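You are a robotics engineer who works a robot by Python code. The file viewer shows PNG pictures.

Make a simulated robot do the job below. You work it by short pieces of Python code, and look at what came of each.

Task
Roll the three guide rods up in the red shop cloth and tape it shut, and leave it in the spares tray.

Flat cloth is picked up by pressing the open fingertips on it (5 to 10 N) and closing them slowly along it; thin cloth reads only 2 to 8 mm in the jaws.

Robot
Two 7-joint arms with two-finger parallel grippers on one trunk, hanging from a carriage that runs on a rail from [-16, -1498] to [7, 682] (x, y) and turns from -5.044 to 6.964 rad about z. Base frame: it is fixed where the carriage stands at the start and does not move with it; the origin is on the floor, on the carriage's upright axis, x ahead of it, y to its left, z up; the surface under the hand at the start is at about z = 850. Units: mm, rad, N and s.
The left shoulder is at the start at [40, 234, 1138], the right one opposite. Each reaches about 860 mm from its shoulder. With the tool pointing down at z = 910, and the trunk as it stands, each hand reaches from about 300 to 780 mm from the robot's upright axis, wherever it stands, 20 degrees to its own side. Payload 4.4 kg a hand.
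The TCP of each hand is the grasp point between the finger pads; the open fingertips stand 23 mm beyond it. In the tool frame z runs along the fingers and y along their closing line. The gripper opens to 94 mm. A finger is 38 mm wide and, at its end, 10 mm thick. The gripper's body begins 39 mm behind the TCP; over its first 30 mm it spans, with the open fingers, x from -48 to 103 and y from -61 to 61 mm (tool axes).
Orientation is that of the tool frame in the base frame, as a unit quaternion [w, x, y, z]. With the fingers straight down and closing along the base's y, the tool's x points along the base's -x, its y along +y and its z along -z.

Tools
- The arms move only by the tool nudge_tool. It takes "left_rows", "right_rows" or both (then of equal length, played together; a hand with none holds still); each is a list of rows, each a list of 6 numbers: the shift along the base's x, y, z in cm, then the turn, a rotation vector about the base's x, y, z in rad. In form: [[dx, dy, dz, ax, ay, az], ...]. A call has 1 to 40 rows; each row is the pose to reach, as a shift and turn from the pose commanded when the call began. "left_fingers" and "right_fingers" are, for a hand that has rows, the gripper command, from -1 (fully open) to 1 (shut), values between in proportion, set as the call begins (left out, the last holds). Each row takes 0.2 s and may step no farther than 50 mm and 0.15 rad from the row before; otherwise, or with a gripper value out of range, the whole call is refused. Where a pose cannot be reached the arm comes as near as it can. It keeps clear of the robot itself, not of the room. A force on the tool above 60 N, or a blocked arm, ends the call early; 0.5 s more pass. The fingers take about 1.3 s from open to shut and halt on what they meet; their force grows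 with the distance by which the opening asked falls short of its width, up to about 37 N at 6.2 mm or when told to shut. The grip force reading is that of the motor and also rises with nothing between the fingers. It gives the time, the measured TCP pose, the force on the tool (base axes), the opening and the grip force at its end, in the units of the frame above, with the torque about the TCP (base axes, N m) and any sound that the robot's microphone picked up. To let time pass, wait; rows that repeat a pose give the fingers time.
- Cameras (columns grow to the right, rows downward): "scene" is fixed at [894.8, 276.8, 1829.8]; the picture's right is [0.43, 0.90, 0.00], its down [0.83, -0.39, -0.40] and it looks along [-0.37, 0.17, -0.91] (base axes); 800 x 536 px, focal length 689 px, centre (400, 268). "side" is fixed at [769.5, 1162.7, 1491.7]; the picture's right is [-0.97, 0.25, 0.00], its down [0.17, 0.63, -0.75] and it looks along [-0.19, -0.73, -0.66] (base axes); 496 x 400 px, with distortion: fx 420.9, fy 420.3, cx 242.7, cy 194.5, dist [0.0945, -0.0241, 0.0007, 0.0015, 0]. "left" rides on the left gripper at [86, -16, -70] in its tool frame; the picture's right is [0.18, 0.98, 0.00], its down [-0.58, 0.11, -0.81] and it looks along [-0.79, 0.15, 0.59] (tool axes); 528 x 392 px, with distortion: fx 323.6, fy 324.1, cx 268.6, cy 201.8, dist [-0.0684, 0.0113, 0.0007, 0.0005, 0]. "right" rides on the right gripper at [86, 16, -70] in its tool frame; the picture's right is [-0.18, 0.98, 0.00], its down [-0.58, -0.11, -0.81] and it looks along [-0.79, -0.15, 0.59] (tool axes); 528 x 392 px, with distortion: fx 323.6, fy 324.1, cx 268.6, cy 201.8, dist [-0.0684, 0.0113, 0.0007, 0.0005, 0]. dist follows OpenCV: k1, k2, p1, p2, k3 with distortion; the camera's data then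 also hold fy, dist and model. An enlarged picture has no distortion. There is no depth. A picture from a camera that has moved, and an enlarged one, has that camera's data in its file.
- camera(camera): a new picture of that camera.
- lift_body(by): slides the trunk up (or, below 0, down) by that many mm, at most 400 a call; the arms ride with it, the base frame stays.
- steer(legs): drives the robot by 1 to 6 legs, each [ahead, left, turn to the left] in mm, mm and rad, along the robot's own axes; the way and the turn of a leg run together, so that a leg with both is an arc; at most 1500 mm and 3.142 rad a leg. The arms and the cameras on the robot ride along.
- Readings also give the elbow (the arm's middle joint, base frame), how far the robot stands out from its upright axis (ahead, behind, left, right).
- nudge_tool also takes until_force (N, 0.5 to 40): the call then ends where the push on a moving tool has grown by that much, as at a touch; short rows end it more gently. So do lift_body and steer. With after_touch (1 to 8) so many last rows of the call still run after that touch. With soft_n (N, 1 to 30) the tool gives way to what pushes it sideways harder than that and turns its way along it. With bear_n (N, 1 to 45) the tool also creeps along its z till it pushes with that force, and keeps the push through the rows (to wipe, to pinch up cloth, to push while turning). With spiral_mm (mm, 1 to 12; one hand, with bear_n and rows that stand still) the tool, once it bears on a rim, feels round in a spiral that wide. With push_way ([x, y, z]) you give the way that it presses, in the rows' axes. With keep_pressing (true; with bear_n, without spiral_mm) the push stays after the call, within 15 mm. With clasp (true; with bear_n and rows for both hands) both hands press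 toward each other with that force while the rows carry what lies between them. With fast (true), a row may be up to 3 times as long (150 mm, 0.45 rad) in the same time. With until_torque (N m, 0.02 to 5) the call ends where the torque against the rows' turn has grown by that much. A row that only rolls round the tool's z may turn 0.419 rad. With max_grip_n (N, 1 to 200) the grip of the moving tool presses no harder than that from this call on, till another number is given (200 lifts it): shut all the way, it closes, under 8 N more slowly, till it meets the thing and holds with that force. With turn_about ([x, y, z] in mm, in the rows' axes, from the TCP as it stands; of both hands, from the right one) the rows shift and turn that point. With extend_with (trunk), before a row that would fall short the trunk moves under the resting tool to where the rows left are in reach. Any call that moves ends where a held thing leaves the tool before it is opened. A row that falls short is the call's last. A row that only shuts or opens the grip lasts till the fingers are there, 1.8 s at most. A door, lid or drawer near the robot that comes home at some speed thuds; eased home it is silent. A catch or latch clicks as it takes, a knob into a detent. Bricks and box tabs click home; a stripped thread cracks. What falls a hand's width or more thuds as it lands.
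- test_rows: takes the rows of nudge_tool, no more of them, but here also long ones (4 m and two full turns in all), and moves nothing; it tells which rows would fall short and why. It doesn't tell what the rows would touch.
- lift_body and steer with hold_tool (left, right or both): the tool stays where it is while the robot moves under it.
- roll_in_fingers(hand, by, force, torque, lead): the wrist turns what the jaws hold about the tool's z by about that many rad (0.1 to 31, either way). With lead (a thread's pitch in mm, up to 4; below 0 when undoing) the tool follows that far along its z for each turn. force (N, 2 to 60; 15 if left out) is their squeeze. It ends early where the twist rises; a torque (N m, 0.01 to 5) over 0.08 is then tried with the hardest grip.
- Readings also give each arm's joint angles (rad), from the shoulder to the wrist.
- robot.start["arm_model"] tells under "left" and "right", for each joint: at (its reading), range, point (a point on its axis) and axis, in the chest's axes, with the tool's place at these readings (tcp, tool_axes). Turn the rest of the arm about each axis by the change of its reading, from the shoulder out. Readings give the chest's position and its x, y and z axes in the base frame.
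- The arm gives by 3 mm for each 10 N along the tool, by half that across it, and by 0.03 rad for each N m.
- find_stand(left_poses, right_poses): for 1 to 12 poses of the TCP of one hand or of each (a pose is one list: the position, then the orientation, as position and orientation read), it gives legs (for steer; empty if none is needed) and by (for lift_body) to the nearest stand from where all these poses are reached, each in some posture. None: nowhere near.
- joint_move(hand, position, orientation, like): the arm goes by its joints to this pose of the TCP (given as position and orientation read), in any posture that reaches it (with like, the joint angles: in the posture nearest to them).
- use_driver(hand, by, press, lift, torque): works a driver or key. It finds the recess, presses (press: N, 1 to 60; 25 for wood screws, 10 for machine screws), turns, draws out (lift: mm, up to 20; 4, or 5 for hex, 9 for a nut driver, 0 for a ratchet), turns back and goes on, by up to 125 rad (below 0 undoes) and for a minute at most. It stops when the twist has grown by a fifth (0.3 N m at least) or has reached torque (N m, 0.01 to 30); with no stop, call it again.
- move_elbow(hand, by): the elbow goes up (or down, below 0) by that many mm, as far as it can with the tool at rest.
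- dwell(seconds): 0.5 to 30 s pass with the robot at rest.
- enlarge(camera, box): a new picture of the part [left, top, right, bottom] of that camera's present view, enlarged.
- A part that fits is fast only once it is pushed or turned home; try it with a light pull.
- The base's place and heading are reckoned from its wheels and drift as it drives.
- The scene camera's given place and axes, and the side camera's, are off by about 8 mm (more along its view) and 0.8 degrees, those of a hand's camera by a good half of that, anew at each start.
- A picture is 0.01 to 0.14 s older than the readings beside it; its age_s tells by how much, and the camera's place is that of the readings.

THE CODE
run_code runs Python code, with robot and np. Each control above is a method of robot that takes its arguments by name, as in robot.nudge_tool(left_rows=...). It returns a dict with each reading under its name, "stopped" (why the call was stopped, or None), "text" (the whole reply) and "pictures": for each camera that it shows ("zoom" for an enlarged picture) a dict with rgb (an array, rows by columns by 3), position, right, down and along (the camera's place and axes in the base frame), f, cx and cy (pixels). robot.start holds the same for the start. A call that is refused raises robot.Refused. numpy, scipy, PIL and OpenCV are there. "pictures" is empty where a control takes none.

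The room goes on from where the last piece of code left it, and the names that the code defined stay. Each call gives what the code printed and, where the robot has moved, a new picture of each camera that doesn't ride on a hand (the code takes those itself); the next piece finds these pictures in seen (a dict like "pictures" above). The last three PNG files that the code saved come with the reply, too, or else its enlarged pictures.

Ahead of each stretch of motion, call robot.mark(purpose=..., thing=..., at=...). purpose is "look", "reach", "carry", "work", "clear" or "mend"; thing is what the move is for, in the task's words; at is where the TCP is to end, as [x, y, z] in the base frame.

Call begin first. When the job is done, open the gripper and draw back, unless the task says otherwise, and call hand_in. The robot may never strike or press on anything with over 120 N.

Request:
begin()

```text
The code runs in /workdir/runs/start0.
clock: 0.0
left_position: [273.7, 424.6, 1146.3]
left_orientation: [0.0, 0.0, 1.0, 0.0]
left_contact_force: [0.4, 0.4, -0.1]
left_wrist_torque: [0.04, 0.0, 0.02]
left_opening: 94.0
left_gripper_force: 0.0
left_joint angles: [0.604, 1.916, -0.195, 2.299, 2.073, -1.688, 0.62]
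left_elbow: [-4.6, 590.3, 1256.3]
right_position: [510.8, 86.4, 1178.4]
right_orientation: [0.0, 0.001, 1.0, 0.001]
right_contact_force: [-0.5, 0.5, -0.6]
right_wrist_torque: [0.03, 0.02, 0.01]
right_opening: 93.9
right_gripper_force: 0.0
right_joint angles: [2.018, 0.019, -1.635, 1.257, -1.127, 1.656, -1.901]
right_elbow: [377.3, -210.0, 1298.0]
trunk travel left (down, up): [-275.0, 495.0]
robot x, y, heading: [0.1, -2.0, -0.002]
stands out: [559.0, 94.0, 670.0, 294.0]
chest position: [-1.0, 0.6, 1136.7]
chest axes: [[1.0, 0.0, 0.0], [0.0, 1.0, 0.0], [0.0, 0.0, 1.0]]
at 0 s; pictures: scene, side
```

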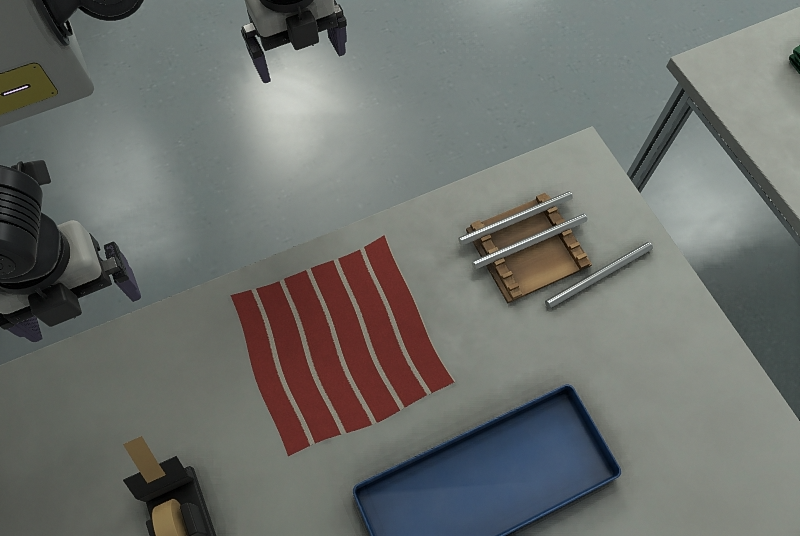

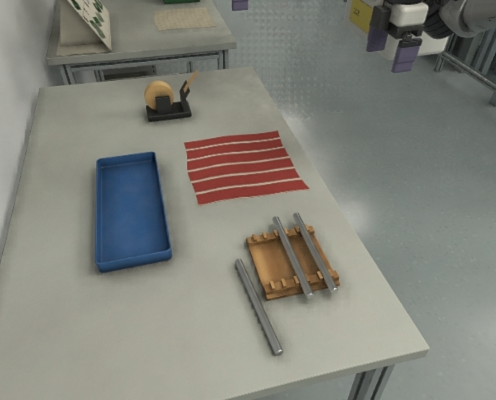

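```python
import numpy as np, json
from PIL import Image
print(robot.start.keys())
for k,v in robot.start.items():
    if k not in('pictures','text'): print(k, v)
for k,v in robot.start['pictures'].items():
    print(k,{a:b for a,b in v.items() if a!='rgb'})
robot.enlarge(camera='scene',box=[440,170,680,330])
robot.enlarge(camera='scene',box=[90,410,270,536])
robot.enlarge(camera='side',box=[125,60,215,135])
```

```text
dict_keys(['stopped', 'text', 'clock', 'left_position', 'left_orientation', 'left_contact_force', 'left_wrist_torque', 'left_opening', 'left_gripper_force', 'left_joint angles', 'left_elbow', 'right_position', 'right_orientation', 'right_contact_force', 'right_wrist_torque', 'right_opening', 'right_gripper_force', 'right_joint angles', 'right_elbow', 'trunk travel left (down, up)', 'robot x, y, heading', 'stands out', 'chest position', 'chest axes', 'pictures', 'arm_model'])
stopped None
clock 0.0
left_position [273.7, 424.6, 1146.3]
left_orientation [0.0, 0.0, 1.0, 0.0]
left_contact_force [0.4, 0.4, -0.1]
left_wrist_torque [0.04, 0.0, 0.02]
left_opening 94.0
left_gripper_force 0.0
left_joint angles [0.604, 1.916, -0.195, 2.299, 2.073, -1.688, 0.62]
left_elbow [-4.6, 590.3, 1256.3]
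right_position [510.8, 86.4, 1178.4]
right_orientation [0.0, 0.001, 1.0, 0.001]
right_contact_force [-0.5, 0.5, -0.6]
right_wrist_torque [0.03, 0.02, 0.01]
right_opening 93.9
right_gripper_force 0.0
right_joint angles [2.018, 0.019, -1.635, 1.257, -1.127, 1.656, -1.901]
right_elbow [377.3, -210.0, 1298.0]
trunk travel left (down, up) [-275.0, 495.0]
robot x, y, heading [0.1, -2.0, -0.002]
stands out [559.0, 94.0, 670.0, 294.0]
chest position [-1.0, 0.6, 1136.7]
chest axes [[1.0, 0.0, 0.0], [0.0, 1.0, 0.0], [0.0, 0.0, 1.0]]
arm_model {'left': {'at': [0.60371, 1.91707, -0.196, 2.29947, 2.0731, -1.68826, 0.61942], 'range': [[-1.15192, 2.96706], [-0.40143, 2.56563], [-2.56563, 2.56563], [0.03491, 2.51327], [-2.86234, 2.86234], [-2.00713, 2.00713], [-3.00197, 3.00197]], 'point': [[40.0, 161.4, 0.0], [40.0, 234.4, 0.0], [18.4, 340.0, 31.4], [-3.7, 588.7, 117.3], [95.0, 551.9, 144.5], [273.9, 424.2, 170.4], [273.9, 424.2, 115.4]], 'axis': [[0.0, -1.0, 0.0], [0.8232, 0.0, 0.5678], [0.1927, -0.9407, -0.2793], [0.3635, 0.3328, -0.8701], [-0.8083, 0.577, -0.117], [-0.581, -0.8139, -0.0007], [-0.0003, -0.0006, 1.0]], 'slides': [False, False, False, False, False, False, False], 'tcp': [274.0, 424.3, 8.4], 'tool_axes': [[-1.0, 0.0005, -0.0003], [0.0005, 1.0, 0.0006], [0.0003, 0.0006, -1.0]]}, 'right': {'at': [2.0183, 0.01868, -1.63607, 1.25594, -1.12766, 1.65562, -1.90014], 'range': [[-1.15192, 2.96706], [-0.40143, 2.56563], [-2.56563, 2.56563], [0.03491, 2.51327], [-2.86234, 2.86234], [-2.00713, 2.00713], [-3.00197, 3.00197]], 'point': [[40.0, -161.4, 0.0], [40.0, -234.3, 0.0], [141.3, -236.4, 48.6], [379.0, -210.1, 160.5], [438.9, -122.1, 182.7], [510.1, 86.6, 201.7], [510.1, 86.6, 146.7]], 'axis': [[0.0, -1.0, 0.0], [0.4327, 0.0, -0.9015], [0.9014, -0.0186, 0.4326], [-0.4307, 0.0652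, 0.9001], [0.3218, 0.9429, 0.0857], [-0.9464, 0.323, 0.0001], [0.0002, 0.0009, -1.0]], 'slides': [False, False, False, False, False, False, False], 'tcp': [510.1, 86.7, 39.7], 'tool_axes': [[-1.0, -0.0003, -0.0002], [-0.0003, 1.0, 0.0009], [0.0002, 0.0009, -1.0]]}}
scene {'position': array([ 894.8,  276.8, 1829.8]), 'right': array([0.4304, 0.9026, 0.    ]), 'down': array([ 0.8255, -0.3937, -0.4044]), 'along': array([-0.3651,  0.1741, -0.9146]), 'f': 689.1, 'cx': 400.0, 'cy': 268.0, 'age_s': 0.04}
right {'position': array([ 424.6,  102.6, 1248.2]), 'right': array([1.825e-01, 9.832e-01, 4.000e-04]), 'down': array([ 0.5818, -0.1083,  0.8061]), 'along': array([ 0.7926, -0.1468, -0.5918]), 'f': 323.6, 'cx': 268.6, 'cy': 201.8, 'fy': 324.1, 'dist': array([-0.0684,  0.0113,  0.0007,  0.0005,  0.    ]), 'model': 'radial', 'age_s': 0.038}
left {'position': array([ 185.9,  408.2, 1215.9]), 'right': array([-1.839e-01,  9.830e-01, -9.000e-04]), 'down': array([0.5807, 0.1094, 0.8067]), 'along': array([ 0.7931,  0.1478, -0.591 ]), 'f': 323.6, 'cx': 268.6, 'cy': 201.8, 'fy': 324.1, 'dist': array([-0.0684,  0.0113,  0.0007,  0.0005,  0.    ]), 'model': 'radial', 'age_s': 0.015}
side {'position': array([ 769.5, 1162.7, 1491.7]), 'right': array([-0.9672,  0.2539,  0.    ]), 'down': array([ 0.1665,  0.6343, -0.7549]), 'along': array([-0.1917, -0.7302, -0.6558]), 'f': 420.9, 'cx': 242.7, 'cy': 194.5, 'fy': 420.3, 'dist': array([ 0.0945, -0.0241,  0.0007,  0.0015,  0.    ]), 'model': 'radial', 'age_s': 0.027}
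at 0 s; pictures: 002_zoom.png, 003_zoom.png, 004_zoom.png
```

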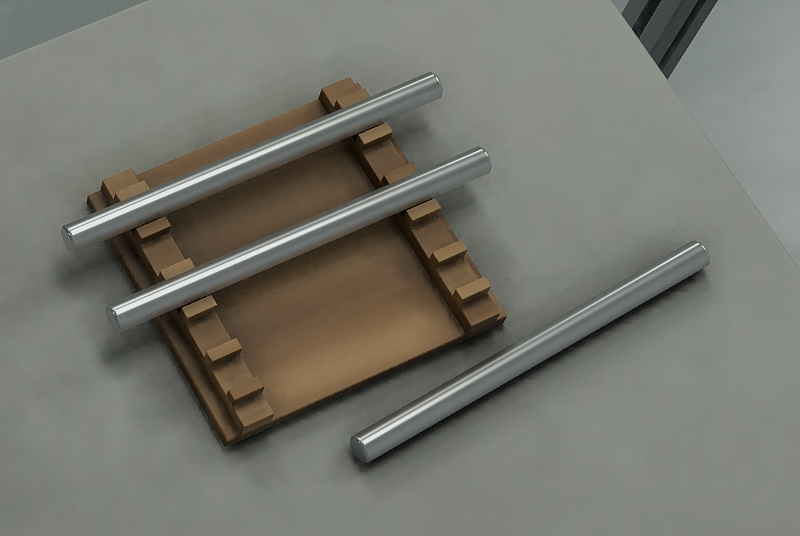

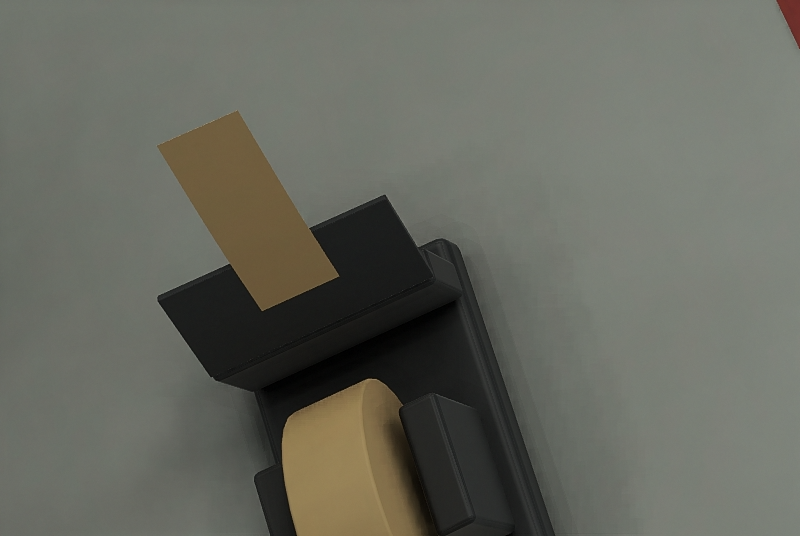

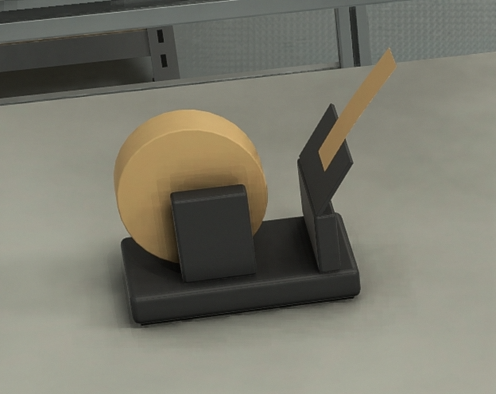

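```python
import cv2
def ray(p,u,v):
    f=p['f']; fy=p.get('fy',f)
    if 'dist' in p and p['dist'] is not None:
        K=np.array([[f,0,p['cx']],[0,fy,p['cy']],[0,0,1.]])
        x,y=cv2.undistortPoints(np.array([[[u,v]]],float),K,np.array(p['dist'],float))[0,0]
    else: x=(u-p['cx'])/f; y=(v-p['cy'])/fy
    d=np.array(p['along'])+x*np.array(p['right'])+y*np.array(p['down'])
    return np.array(p['position'],float), d/np.linalg.norm(d)
def onz(p,u,v,z):
    o,d=ray(p,u,v); return o+d*(z-o[2])/d[2]
def tri(*obs):
    A=np.zeros((3,3));b=np.zeros(3);rs=[]
    for p,u,v in obs:
        o,d=ray(p,u,v);M=np.eye(3)-np.outer(d,d);A+=M;b+=M@o;rs.append((o,M))
    X=np.linalg.solve(A,b)
    return X.round(1),[round(float(np.linalg.norm(M@(X-o))),1) for o,M in rs]
def proj(p,X):
    q=np.array(X,float)-p['position']; z=q@p['along']; x=q@p['right']/z; y=q@p['down']/z
    if 'dist' in p:
        k1,k2,p1,p2,k3=p['dist']; r=x*x+y*y; s=1+k1*r+k2*r*r
        x,y=x*s+2*p1*x*y+p2*(r+2*x*x), y*s+p1*(r+2*y*y)+2*p2*x*y
    return np.array([p['cx']+p['f']*x,p['cy']+p.get('fy',p['f'])*y])
def zoom(cam,box):
    return robot.enlarge(camera=cam,box=list(box))['pictures']['zoom']
def save(p,name,s=1):
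    im=Image.fromarray(np.asarray(p['rgb']).astype('uint8'))
    if s!=1: im=im.resize((int(im.width*s),int(im.height*s)),Image.LANCZOS)
    im.save(name)
S0=robot.start['pictures']['scene'];D0=robot.start['pictures']['side']
zs_rod=zoom('scene',[440,170,680,330]); zs_tape=zoom('scene',[90,410,270,536]); zd_tape=zoom('side',[125,60,215,135])
zd_rod=zoom('side',[210,205,380,365])
zs_cl=zoom('scene',[170,225,530,465])
zd_cl=zoom('side',[170,110,320,225])
for n in ['zs_rod','zs_tape','zd_tape','zd_rod','zs_cl','zd_cl']:
    p=globals()[n]; print(n,p['rgb'].shape,p['f'],p['cx'],p['cy'])
save(zd_rod,'a.png',2);save(zs_cl,'b.png');save(zd_cl,'c.png',2)
```

```text
zs_rod (536, 800, 3) 2297.1 -133.3 328.0
zs_tape (536, 800, 3) 2931.6 1335.9 -604.1
zd_tape (394, 496, 3) 2231.0 630.6 707.6
zd_rod (394, 496, 3) 1051.7 119.1 -25.9
zs_cl (536, 800, 3) 1531.4 511.1 96.9
zd_cl (394, 496, 3) 1397.2 240.6 286.3
at 0 s; pictures: a.png, b.png, c.png
```

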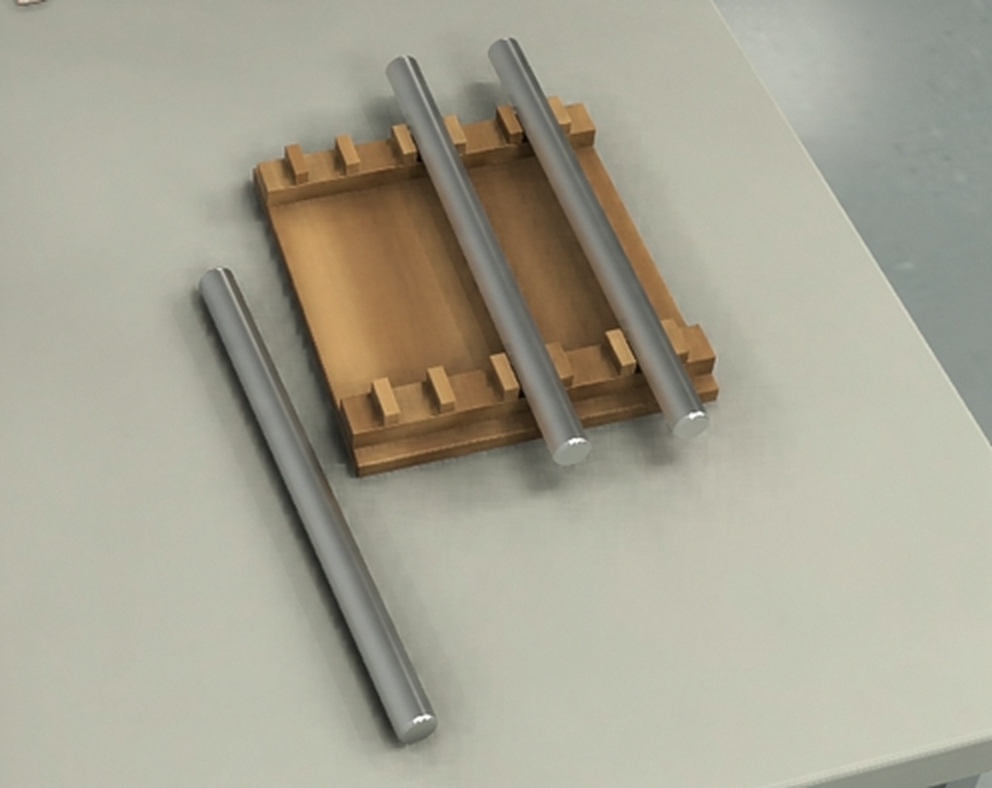

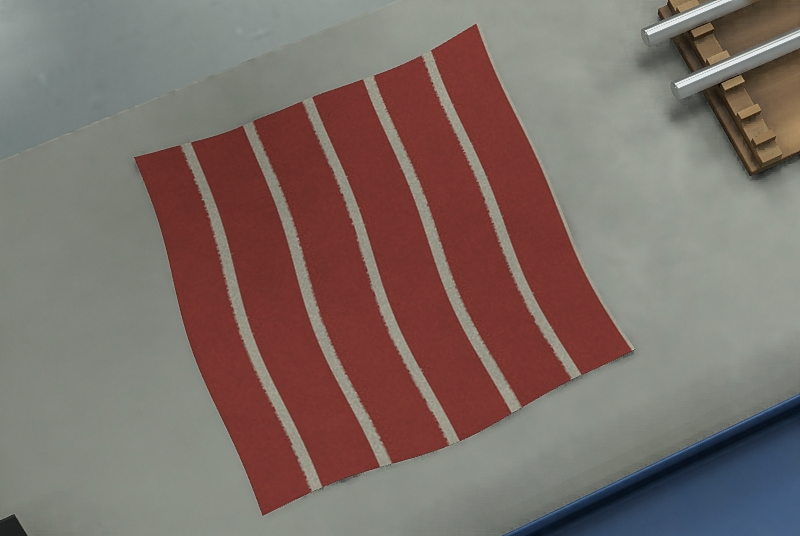

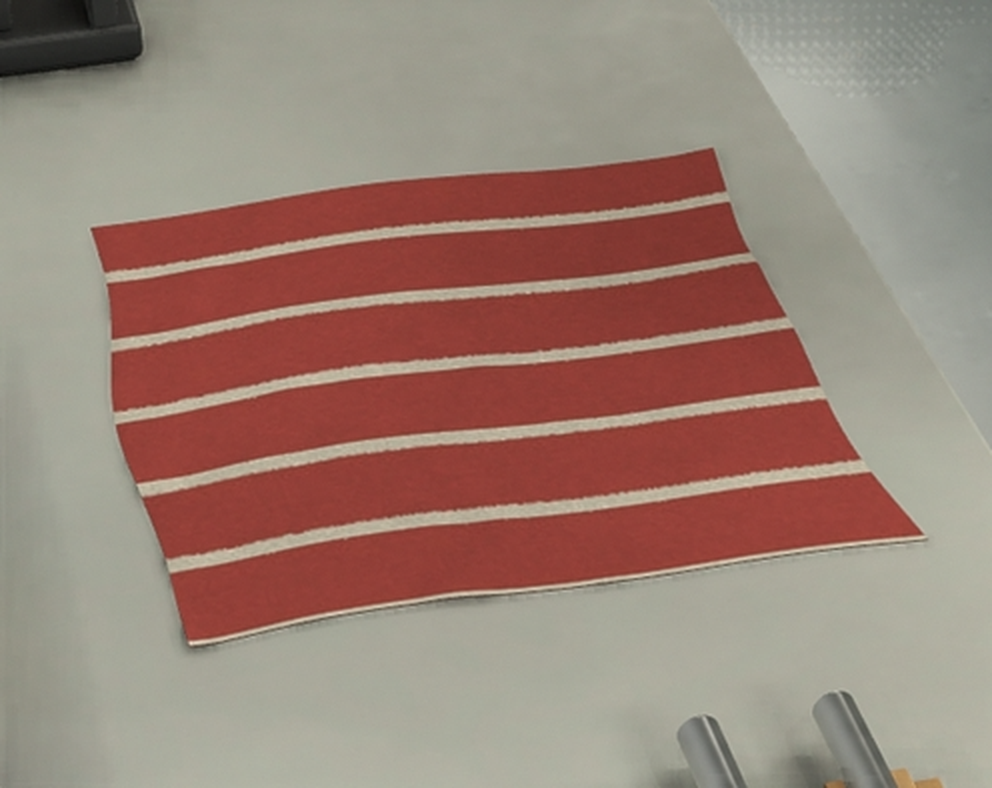

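```python
L0=robot.camera(camera='left')['pictures']['left'];R0=robot.camera(camera='right')['pictures']['right']
save(L0,'a.png',2);save(R0,'b.png',2)
```

```text
at 0 s; pictures: a.png, b.png
```

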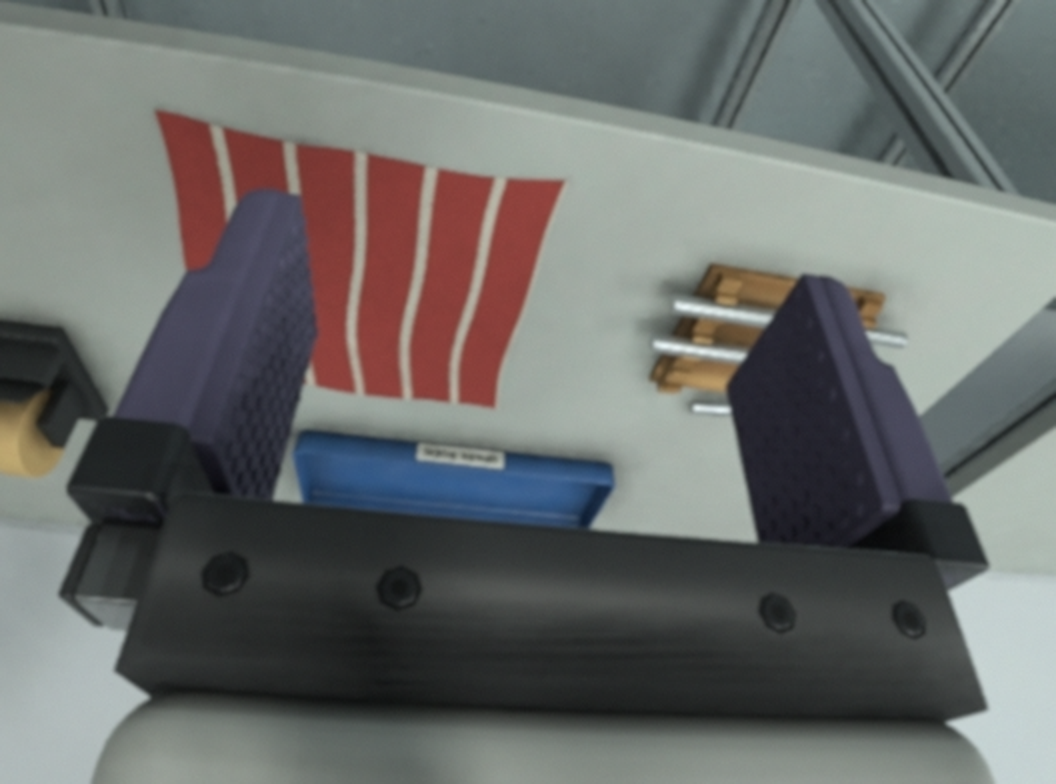

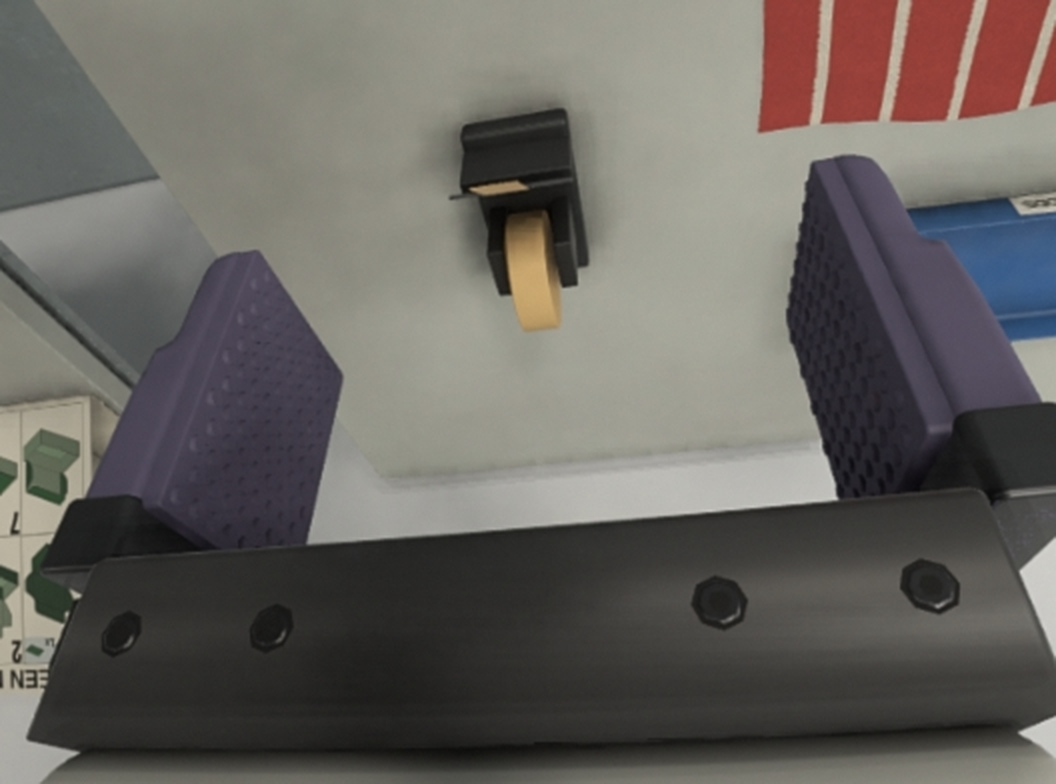

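```python
# cloth corners: scene zoom, side zoom(half), left(half), right(half)
C={'nearR':[(zs_cl,135,157),(zd_cl,714/2,148/2),(L0,156/2,109/2)],
'nearL':[(zs_cl,478,24),(zd_cl,928/2,538/2),(L0,567/2,181/2)],
'farL':[(zs_cl,634,350),(zd_cl,190/2,645/2),(L0,495/2,407/2)],
'farR':[(zs_cl,263,516),(zd_cl,91/2,228/2),(R0,758/2,133/2)],
'rod1a':[(zs_rod,68,238),(zd_rod,503/2,52/2),(L0,676/2,306/2)],
'rod1b':[(zs_rod,435,84),(zd_rod,691/2,424/2),(L0,906/2,341/2)],
'rod2a':[(zs_rod,114,319),(zd_rod,402/2,70/2),(L0,654/2,346/2)],
'rod2b':[(zs_rod,484,159),(zd_rod,572/2,451/2)],
'rod3a':[(zs_rod,359,449),(zd_rod,215/2,281/2),(L0,693/2,408/2)],
'rod3b':[(zs_rod,703,253),(zd_rod,418/2,728/2)],
'tapeTipR':[(zs_tape,157,146),(zd_tape,390,47)],
'tapeTipL':[(zs_tape,238,111),(zd_tape,396,64)],
'tapeRootR':[(zs_tape,262,311),(zd_tape,318,153)],
'tapeRootL':[(zs_tape,339,276),(zd_tape,324,170)],
'ledgeR':[(zs_tape,158,298),(zd_tape,332,103)],
'ledgeL':[(zs_tape,385,195),(zd_tape,353,162)],
'tableL':[(S0,593,127),(D0,429,349)],
'trayNL':[(S0,571,384),(D0,172,252)],
'trayFL':[(S0,622,474),(D0,96,266)],
'trayNR':[(S0,352,487),(D0,155,151)],
}
for k,o in C.items():
    print(k,tri(*o[:2]),tri(*o) if len(o)>2 else '', [onz(*a,850).round(0)[:2] for a in o])
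```

```text
nearR (array([424.6, 210.5, 849.1]), [7.4, 7.4]) (array([425. , 213. , 848.9]), [7.5, 7.9, 3.7]) [array([433., 210.]), array([417., 208.]), array([423., 218.])]
nearL (array([430.6, 468.6, 845.2]), [8.4, 8.4]) (array([431.9, 471.1, 847.8]), [9.0, 8.3, 2.8]) [array([442., 466.]), array([424., 470.]), array([431., 474.])]
farL (array([693.7, 458.3, 847.5]), [6.7, 6.7]) (array([693.6, 459.5, 847.7]), [6.9, 6.7, 1.6]) [array([701., 458.]), array([687., 459.]), array([690., 461.])]
farR (array([688. , 199.9, 848.1]), [6.7, 6.7]) (array([687. , 202.6, 848.9]), [8.1, 5.8, 4.0]) [array([695., 200.]), array([681., 200.]), array([684., 205.])]
rod1a (array([502.5, 565.2, 868.3]), [6.9, 6.9]) (array([504.1, 568.5, 873. ]), [8.6, 6.6, 4.2]) [array([503., 570.]), array([487., 545.]), array([527., 584.])]
rod1b (array([504.6, 763. , 868.3]), [7.6, 7.6]) (array([505.6, 765.1, 872.9]), [9.4, 6.7, 4.0]) [array([506., 771.]), array([488., 750.]), array([528., 795.])]
rod2a (array([548. , 564.8, 868.6]), [7.3, 7.3]) (array([549.5, 567.6, 873.2]), [8.5, 7.3, 3.5]) [array([549., 570.]), array([533., 545.]), array([577., 583.])]
rod2b (array([549.6, 762.6, 867.8]), [7.5, 7.5])  [array([551., 770.]), array([535., 750.])]
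rod3a (array([648. , 640.3, 849.8]), [6.4, 6.4]) (array([648.7, 642.7, 854. ]), [7.6, 6.3, 3.4]) [array([655., 640.]), array([641., 639.]), array([656., 649.])]
rod3b (array([631. , 838.6, 848.9]), [7.4, 7.4])  [array([639., 837.]), array([624., 838.])]
tapeTipR (array([612.5,  32.4, 972.8]), [6.7, 6.7])  [array([580.,  -2.]), array([ 567., -241.])]
tapeTipL (array([613.4,  56.7, 974.2]), [6.7, 6.7])  [array([581.,  25.]), array([ 567., -214.])]
tapeRootR (array([655.8,  31. , 916.4]), [6.1, 6.1])  [array([645.,  14.]), array([ 636., -103.])]
tapeRootL (array([656.3,  55.4, 918.4]), [6.3, 6.3])  [array([645.,  39.]), array([636., -80.])]
ledgeR (array([643.3,   9.1, 933.9]), [6.4, 6.4])  [array([627., -15.]), array([ 617., -169.])]
ledgeL (array([643.2,  78.5, 932.7]), [6.5, 6.5])  [array([627.,  61.]), array([617., -86.])]
tableL (array([392.4, 885. , 838. ]), [8.5, 8.5])  [array([408., 875.]), array([390., 889.])]
trayNL (array([770.9, 600.7, 869.1]), [7.3, 7.3])  [array([776., 608.]), array([763., 582.])]
trayFL (array([908.9, 597.9, 869.7]), [4.8, 4.8])  [array([914., 605.]), array([908., 580.])]
trayNR (array([767.2, 263.6, 878. ]), [6.4, 6.4])  [array([770., 264.]), array([760., 221.])]
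at 0 s; pictures: none, as the robot has not moved
```

```python
z1=zoom('scene',[275,385,409,475]); z2=zoom('scene',[220,0,360,94]); z3=zoom('side',[340,0,440,80])
save(z1,'a.png');save(z2,'b.png');save(z3,'c.png',2)
print(robot.find_stand(left_poses=[[505,665,895,0,0.7071,0.7071,0],[640,740,876,0,0.7071,0.7071,0],[450,420,874,0,0.7071,0.7071,0],[680,338,900,0,0.7071,0.7071,0]],right_poses=[[450,255,874,0,0.7071,0.7071,0],[620,255,874,0,0.7071,0.7071,0]]))
```

```text
{'stopped': None, 'text': 'legs: [[3.1, 290.3, 0.0]]\nby: -100.0', 'legs': [[3.1, 290.3, 0.0]], 'by': -100.0, 'pictures': {}}
at 0 s; pictures: scene, side, a.png, b.png, c.png
```

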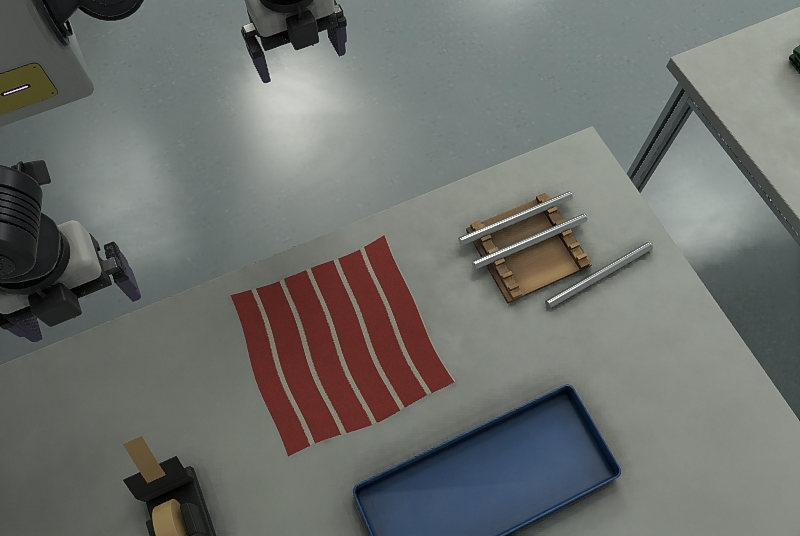

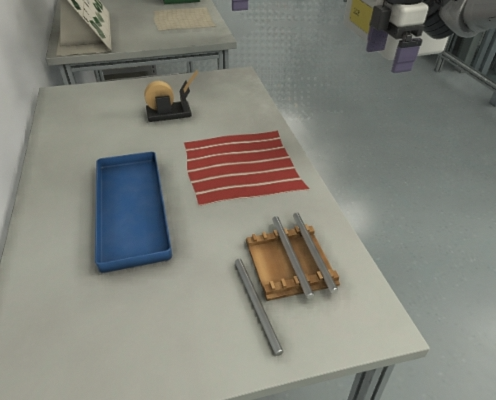

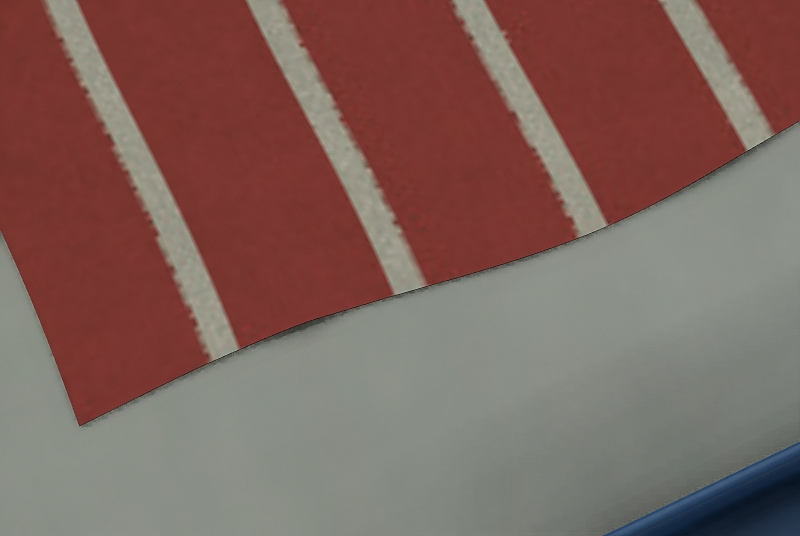

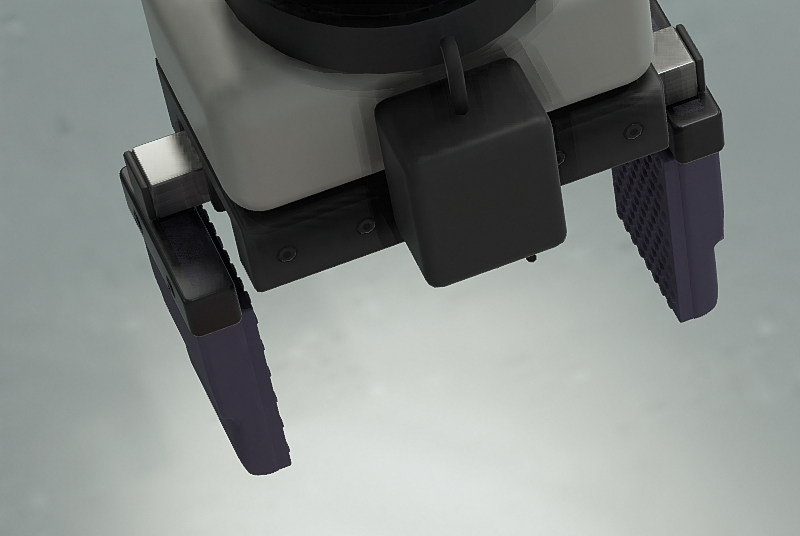

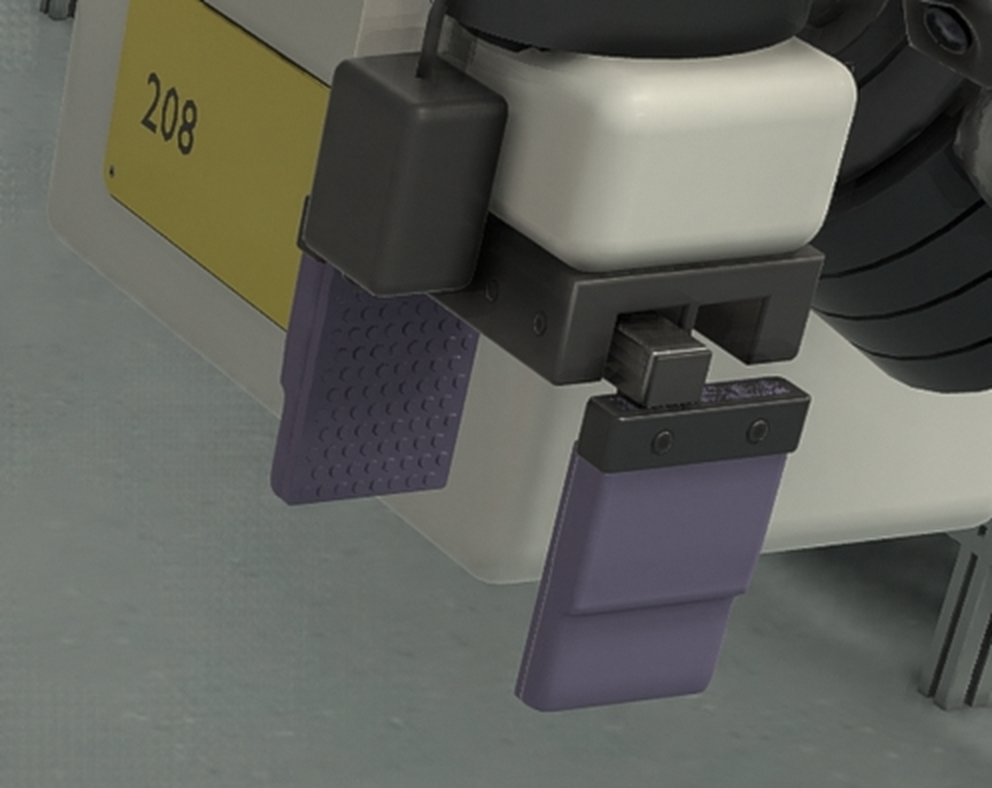

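```python
from scipy.spatial.transform import Rotation as Rot
from scipy.optimize import least_squares
def qR(q): return Rot.from_quat([q[1],q[2],q[3],q[0]])
def which(p):
    if np.allclose(p['position'],S0['position'],atol=.5): return 'scene'
    if np.allclose(p['position'],D0['position'],atol=.5): return 'side'
    return p['cam']
L0['cam']='left';R0['cam']='right'
CAL={k:np.zeros(6) for k in ['scene','side','left','right']}
def cor(p,cal=None):
    c=(cal or CAL)[which(p)]
    A=np.array([p['right'],p['down'],p['along']]).T
    A2=A@Rot.from_rotvec(c[3:]).as_matrix()
    q={k:v for k,v in p.items()}
    q['position']=np.array(p['position'])+A@c[:3]; q['right'],q['down'],q['along']=A2.T
    return q
def pxscale(p): return p['f']
KN=[(z2,291,464,[292.7,377.6,1123.3]),(z2,681,322,[292.7,471.6,1123.3]),(z3,290/2,504/2,[292.7,377.6,1123.3]),(z3,446/2,487/2,[254.7,377.6,1123.3]),(z3,516/2,695/2,[292.7,471.6,1123.3])]
def bundle(C,KN,zfix,sig={'scene':(8,.014),'side':(8,.014),'left':(4.5,.008),'right':(4.5,.008)}):
    names=list(C);cams=list(CAL)
    x0=np.concatenate([np.zeros(24)]+[tri(*C[n])[0] for n in names])
    def res(x):
        cal={k:x[6*i:6*i+6]*[1,1,1,.001,.001,.001] for i,k in enumerate(cams)};r=[]
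        for k in cams: r+=list(cal[k][:3]/sig[k][0]*1.5)+list(cal[k][3:]/sig[k][1]*1.5)
        def e(p,u,v,X,s):
            o,d=ray(cor(p,cal),u,v);w=X-o;return list((w-d*(w@d))/s)
        for i,n in enumerate(names):
            X=x[24+3*i:27+3*i]
            for p,u,v in C[n]: r+=e(p,u,v,X,3. if n.startswith(('tray','table')) else 1.)
            if n in zfix: r.append((X[2]-zfix[n][0])/zfix[n][1])
        for p,u,v,X in KN: r+=e(p,u,v,np.array(X,float),1.5)
        return np.array(r)
    s=least_squares(res,x0);x=s.x
    for i,k in enumerate(cams): CAL[k]=x[6*i:6*i+6]*[1,1,1,.001,.001,.001]
    print('cost',s.cost,{k:(v[:3].round(1),np.degrees(v[3:]).round(2)) for k,v in CAL.items()})
    return {n:x[24+3*i:27+3*i].round(1) for i,n in enumerate(names)}
P=bundle(C,KN,{k:(851,2) for k in ['nearR','nearL','farL','farR']})
for k,v in P.items(): print(k,v)
```

```text
cost 11.962481195475883 {'scene': (array([-4.4, -2.1, -0.1]), array([ 0.58,  0.16, -0.07])), 'side': (array([-1.2, -2.3,  3.3]), array([-0.18, -0.04,  0.02])), 'left': (array([-1.1, -1.5, -2.3]), array([ 0.02,  0.01, -0.34])), 'right': (array([-0.5,  0.2,  0.3]), array([-0.03, -0.05, -0.01]))}
nearR [421.3 214.6 852.1]
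nearL [427.7 471.3 850.6]
farL [688.8 460.7 850.2]
farR [683.6 204.2 850.8]
rod1a [499.8 568.6 875.2]
rod1b [501.1 765.1 874.8]
rod2a [545.2 568.  875.3]
rod2b [546.5 764.7 875.2]
rod3a [644.  643.2 856.1]
rod3b [627.5 840.5 857.8]
tapeTipR [608.6  35.6 973.5]
tapeTipL [609.6  59.9 975.1]
tapeRootR [651.7  34.9 917.4]
tapeRootL [652.2  59.2 919.5]
ledgeR [639.3  12.8 934.7]
ledgeL [639.2  82.  933.9]
tableL [390.1 886.  846.6]
trayNL [766.1 604.2 874.7]
trayFL [903.2 601.6 875.1]
trayNR [762.5 267.6 880.4]
at 0 s; pictures: none, as the robot has not moved
```

```python
ST=dict(robot.start)
def upd(r,show=True):
    ST.update({k:v for k,v in r.items() if k not in('pictures',)})
    if show:
        print('t',r.get('clock'),'stopped',r['stopped'])
        for h in('left','right'):
            if h+'_position' in r: print(' ',h,r[h+'_position'],r[h+'_orientation'],'F',r[h+'_contact_force'],'T',r[h+'_wrist_torque'],'open',r[h+'_opening'],'g',r[h+'_gripper_force'])
    return r
robot.mark(purpose='reach',thing='guide rods',at=[277,762,1146])
r=upd(robot.steer(legs=[[3.5,338,0]]))
print(r['text'])
```

```text
t 2.6 stopped None
  left [277.4, 762.9, 1145.8] [0.0, 0.0, 1.0, 0.0] F [0.0, 0.1, -0.2] T [0.05, -0.04, 0.01] open 94.0 g 0.0
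  right [513.5, 424.8, 1177.0] [0.0, 0.001, 1.0, 0.001] F [-0.7, -0.1, 0.2] T [-0.01, 0.0, 0.03] open 93.9 g 0.0
clock: 2.6
left_position: [277.4, 762.9, 1145.8]
left_orientation: [0.0, 0.0, 1.0, 0.0]
left_contact_force: [0.0, 0.1, -0.2]
left_wrist_torque: [0.05, -0.04, 0.01]
left_opening: 94.0
left_gripper_force: 0.0
left_joint angles: [0.604, 1.916, -0.195, 2.3, 2.073, -1.688, 0.62]
left_elbow: [-1.8, 925.6, 1256.3]
right_position: [513.5, 424.8, 1177.0]
right_orientation: [0.0, 0.001, 1.0, 0.001]
right_contact_force: [-0.7, -0.1, 0.2]
right_wrist_torque: [-0.01, 0.0, 0.03]
right_opening: 93.9
right_gripper_force: 0.0
right_joint angles: [2.018, 0.019, -1.635, 1.257, -1.127, 1.656, -1.901]
right_elbow: [381.3, 127.7, 1298.7]
trunk travel left (down, up): [-275.0, 495.0]
robot x, y, heading: [1.2, 339.3, 0.0]
stands out: [559.0, 94.0, 671.0, 294.0]
chest position: [3.2, 338.0, 1138.0]
chest axes: [[1.0, 0.0, 0.0], [0.0, 1.0, 0.0003], [0.0, -0.0003, 1.0]]
at 3 s; pictures: scene, side
```

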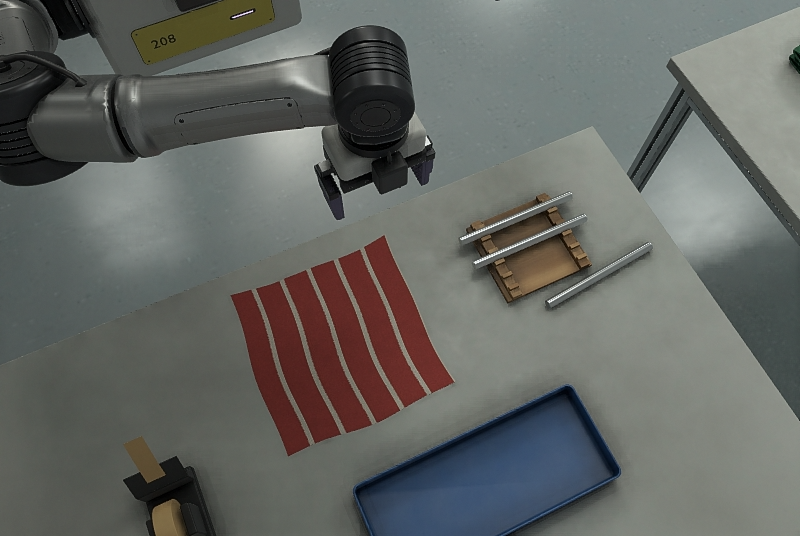

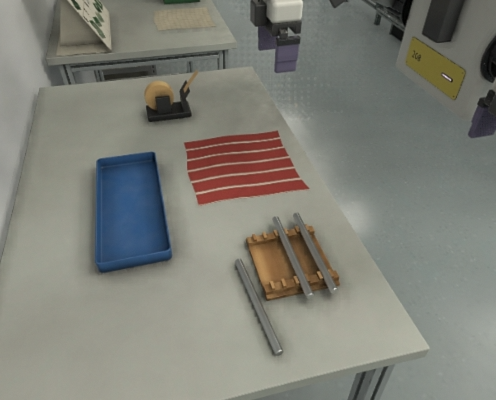

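```python
RB=Rot.from_matrix(np.array([[0,1,0],[1,0,0],[0,0,-1.]]).T)
def ori(yaw=0,tilt=0,roll=0): return Rot.from_euler('z',yaw,degrees=True)*Rot.from_euler('y',tilt,degrees=True)*Rot.from_euler('x',roll,degrees=True)*RB
def meas(h): return np.array(ST[h+'_position'],float),qR(ST[h+'_orientation'])
CMD={h:meas(h) for h in('left','right')}
def fing(w): return float(np.clip(1-2*w/94.,-1,1))
def dense(h,wps,blend=25,start=None):
    p0,r0=start or CMD[h]
    ps=[p0];rs=[r0]
    for p,r in wps: ps.append(np.array(p,float));rs.append(r if r is not None else rs[-1])
    L=[max(np.linalg.norm(ps[i+1]-ps[i]),(rs[i+1]*rs[i].inv()).magnitude()*330,1e-6) for i in range(len(ps)-1)]
    S=np.r_[0,np.cumsum(L)]
    def lin(s):
        i=int(np.clip(np.searchsorted(S,s,side='right')-1,0,len(L)-1));t=(s-S[i])/L[i]
        return ps[i]+t*(ps[i+1]-ps[i]),Rot.from_rotvec((rs[i+1]*rs[i].inv()).as_rotvec()*t)*rs[i]
    def at(s):
        p,r=lin(s)
        for i in range(1,len(L)):
            b=min(blend,L[i-1]*.45,L[i]*.45)
            if b>0 and abs(s-S[i])<b:
                t=(s-S[i]+b)/(2*b);p=(1-t)**2*lin(S[i]-b)[0]+2*t*(1-t)*ps[i]+t*t*lin(S[i]+b)[0]
        return p,r
    return at,S[-1]
def prof(n,ease):
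    if not ease or n<3: return np.arange(1,n+1)/n
    v=np.ones(n);v[0]=.5;v[-1]=.35
    if n>4: v[1]=.85;v[-2]=.7
    return np.cumsum(v)/v.sum()
def torows(h,poses):
    p0,r0=CMD[h]
    return [[float(a) for a in np.r_[(p-p0)/10,(r*r0.inv()).as_rotvec()]] for p,r in poses]
def plan(paths,step=40,blend=25,ease=True,pre=0,post=0):
    D={h:dense(h,w,blend) for h,w in paths.items()}
    Lm=max(d[1] for d in D.values());n=1
    while np.diff(np.r_[0,prof(n,ease)]).max()*Lm>step: n+=1
    out={}
    for h,(at,L) in D.items():
        ps=[at(t*L) for t in prof(n,ease)];out[h]=[CMD[h]]*pre+ps+[ps[-1]]*post
    return out
def run(out,lf=None,rf=None,show=True,**kw):
    a={h+'_rows':torows(h,ps) for h,ps in out.items()}
    if lf is not None:a['left_fingers']=fing(lf)
    if rf is not None:a['right_fingers']=fing(rf)
    r=robot.nudge_tool(**a,**kw);upd(r,show)
    for h,ps in out.items():
        CMD[h]=ps[-1] if not(r['stopped'] or 'bear_n' in kw) else (meas(h)[0],ps[-1][1] if (ps[-1][1]*meas(h)[1].inv()).magnitude()<.03 else meas(h)[1])
    global LAST; LAST=r
    return r
def go(left=None,right=None,step=40,blend=25,ease=True,pre=0,post=0,lf=None,rf=None,**kw):
    return run(plan({h:w for h,w in(('left',left),('right',right)) if w},step,blend,ease,pre,post),lf,rf,**kw)
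def test(left=None,right=None,step=45):
    out=plan({h:w for h,w in(('left',left),('right',right)) if w},step)
    if max(len(v) for v in out.values())>40: out={h:[(np.array(p,float),r) for p,r in w] for h,w in(('left',left),('right',right)) if w}
    print(robot.test_rows(**{h+'_rows':torows(h,ps) for h,ps in out.items()})['text'])
def cam(c):
    p=robot.camera(camera=c)['pictures'][c];p['cam']=c;return p
def zoom(c,box):
    p=robot.enlarge(camera=c,box=[int(b) for b in box])['pictures']['zoom'];p['cam']=c;return p
O=ori()
test(left=[([500,667,980],O),([500,667,893],O),([500,667,940],O),([500,338,940],O),([500,338,878],O)],right=[([450,130,1050],O),([450,130,1040],O),([450,130,1030],O),([450,130,1020],O),([450,130,1010],O)])
test(left=[([636,742,980],O),([636,742,876],O)])
test(right=[([450,130,1050],O),([450,253,874],O),([600,253,900],O)])
test(right=[([450,130,1050],O),([600,47,985],ori(0,-37))])
L1=cam('left');R1=cam('right');save(L1,'a.png',2);save(R1,'b.png',2)
```

```text
every row is in reach
every row is in reach
every row is in reach
every row is in reach
at 3 s; pictures: scene, side, a.png, b.png
```

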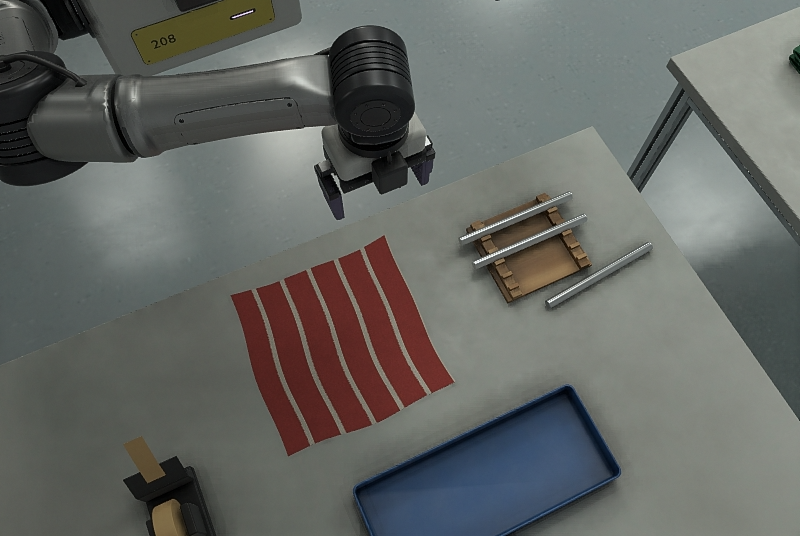

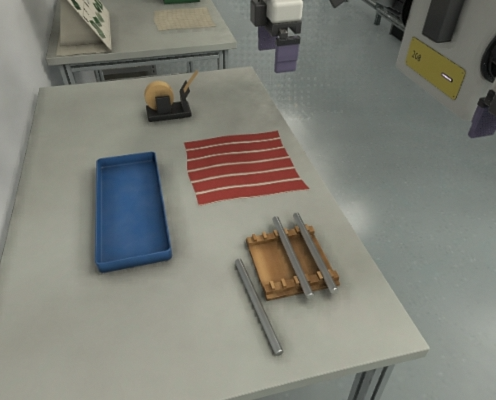

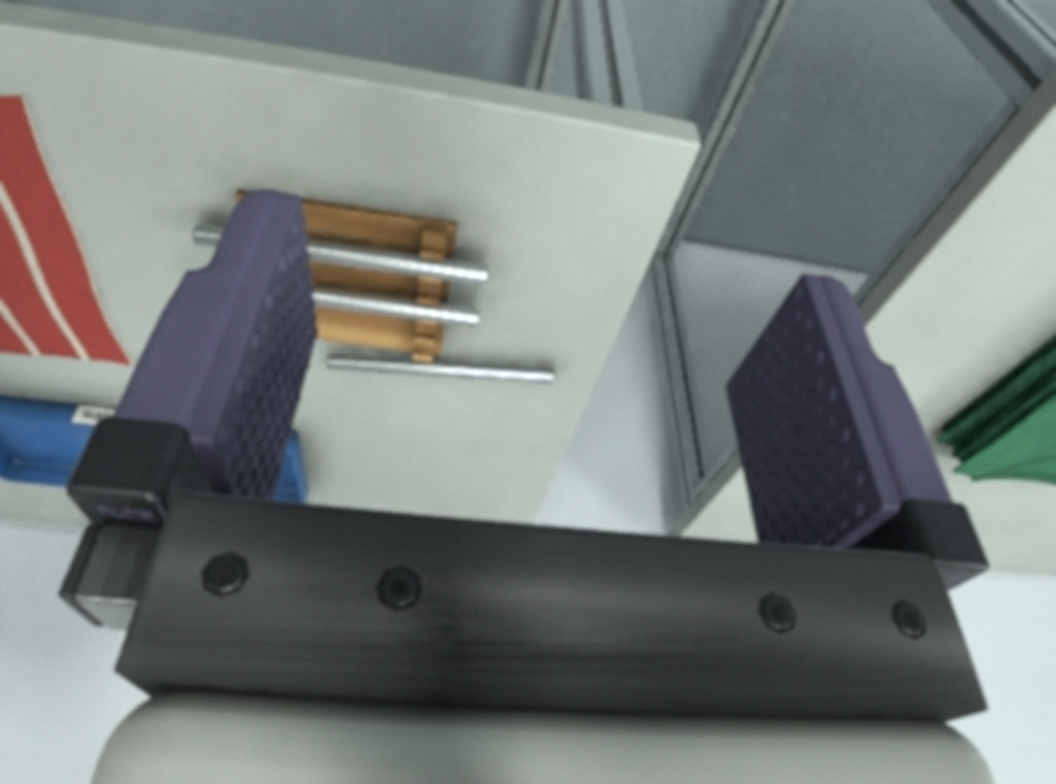

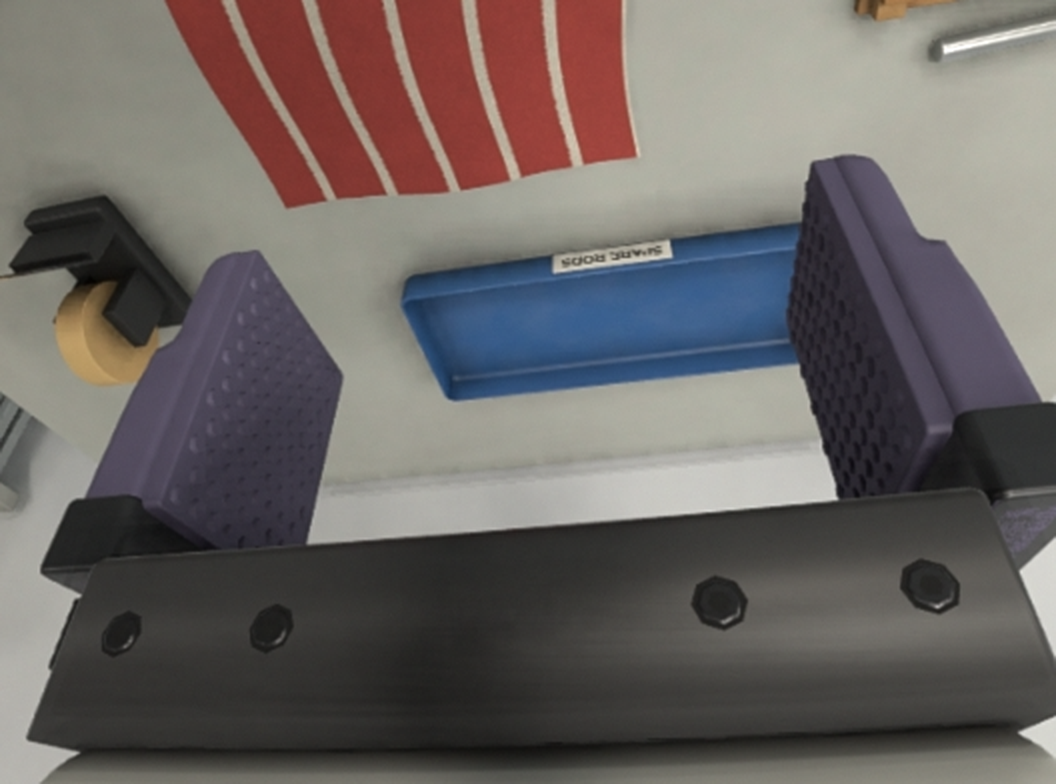

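```python
robot.mark(purpose='reach',thing='first guide rod',at=[500,667,893])
go(left=[([470,680,1010],O),([500,667,940],O)],right=[([455,135,1020],O)],step=45,blend=50,lf=34,rf=40)
L2=cam('left');R2=cam('right');save(L2,'a.png',2);save(R2,'b.png',2)
print(ST['left_joint angles'],ST['right_joint angles'],ST['left_elbow'],ST['right_elbow'],ST['chest position'])
```

```text
t 6.1 stopped None
  left [501.0, 667.8, 939.3] [0.0, 0.707, 0.707, 0.001] F [-0.2, 0.0, 0.0] T [-0.03, -0.05, 0.03] open 34.0 g 0.1
  right [454.4, 135.6, 1018.7] [-0.002, 0.706, 0.708, 0.0] F [0.2, -0.6, 0.1] T [0.01, -0.01, 0.02] open 39.8 g 0.1
[-0.951, 2.325, 0.576, 1.869, 1.868, -0.991, -0.819] [2.053, 0.798, -2.039, 2.063, -1.323, 1.321, -0.417] [276.8, 834.8, 1272.4] [297.9, -147.0, 1256.6] [2.9, 337.9, 1137.4]
at 6 s; pictures: scene, side, a.png, b.png
```

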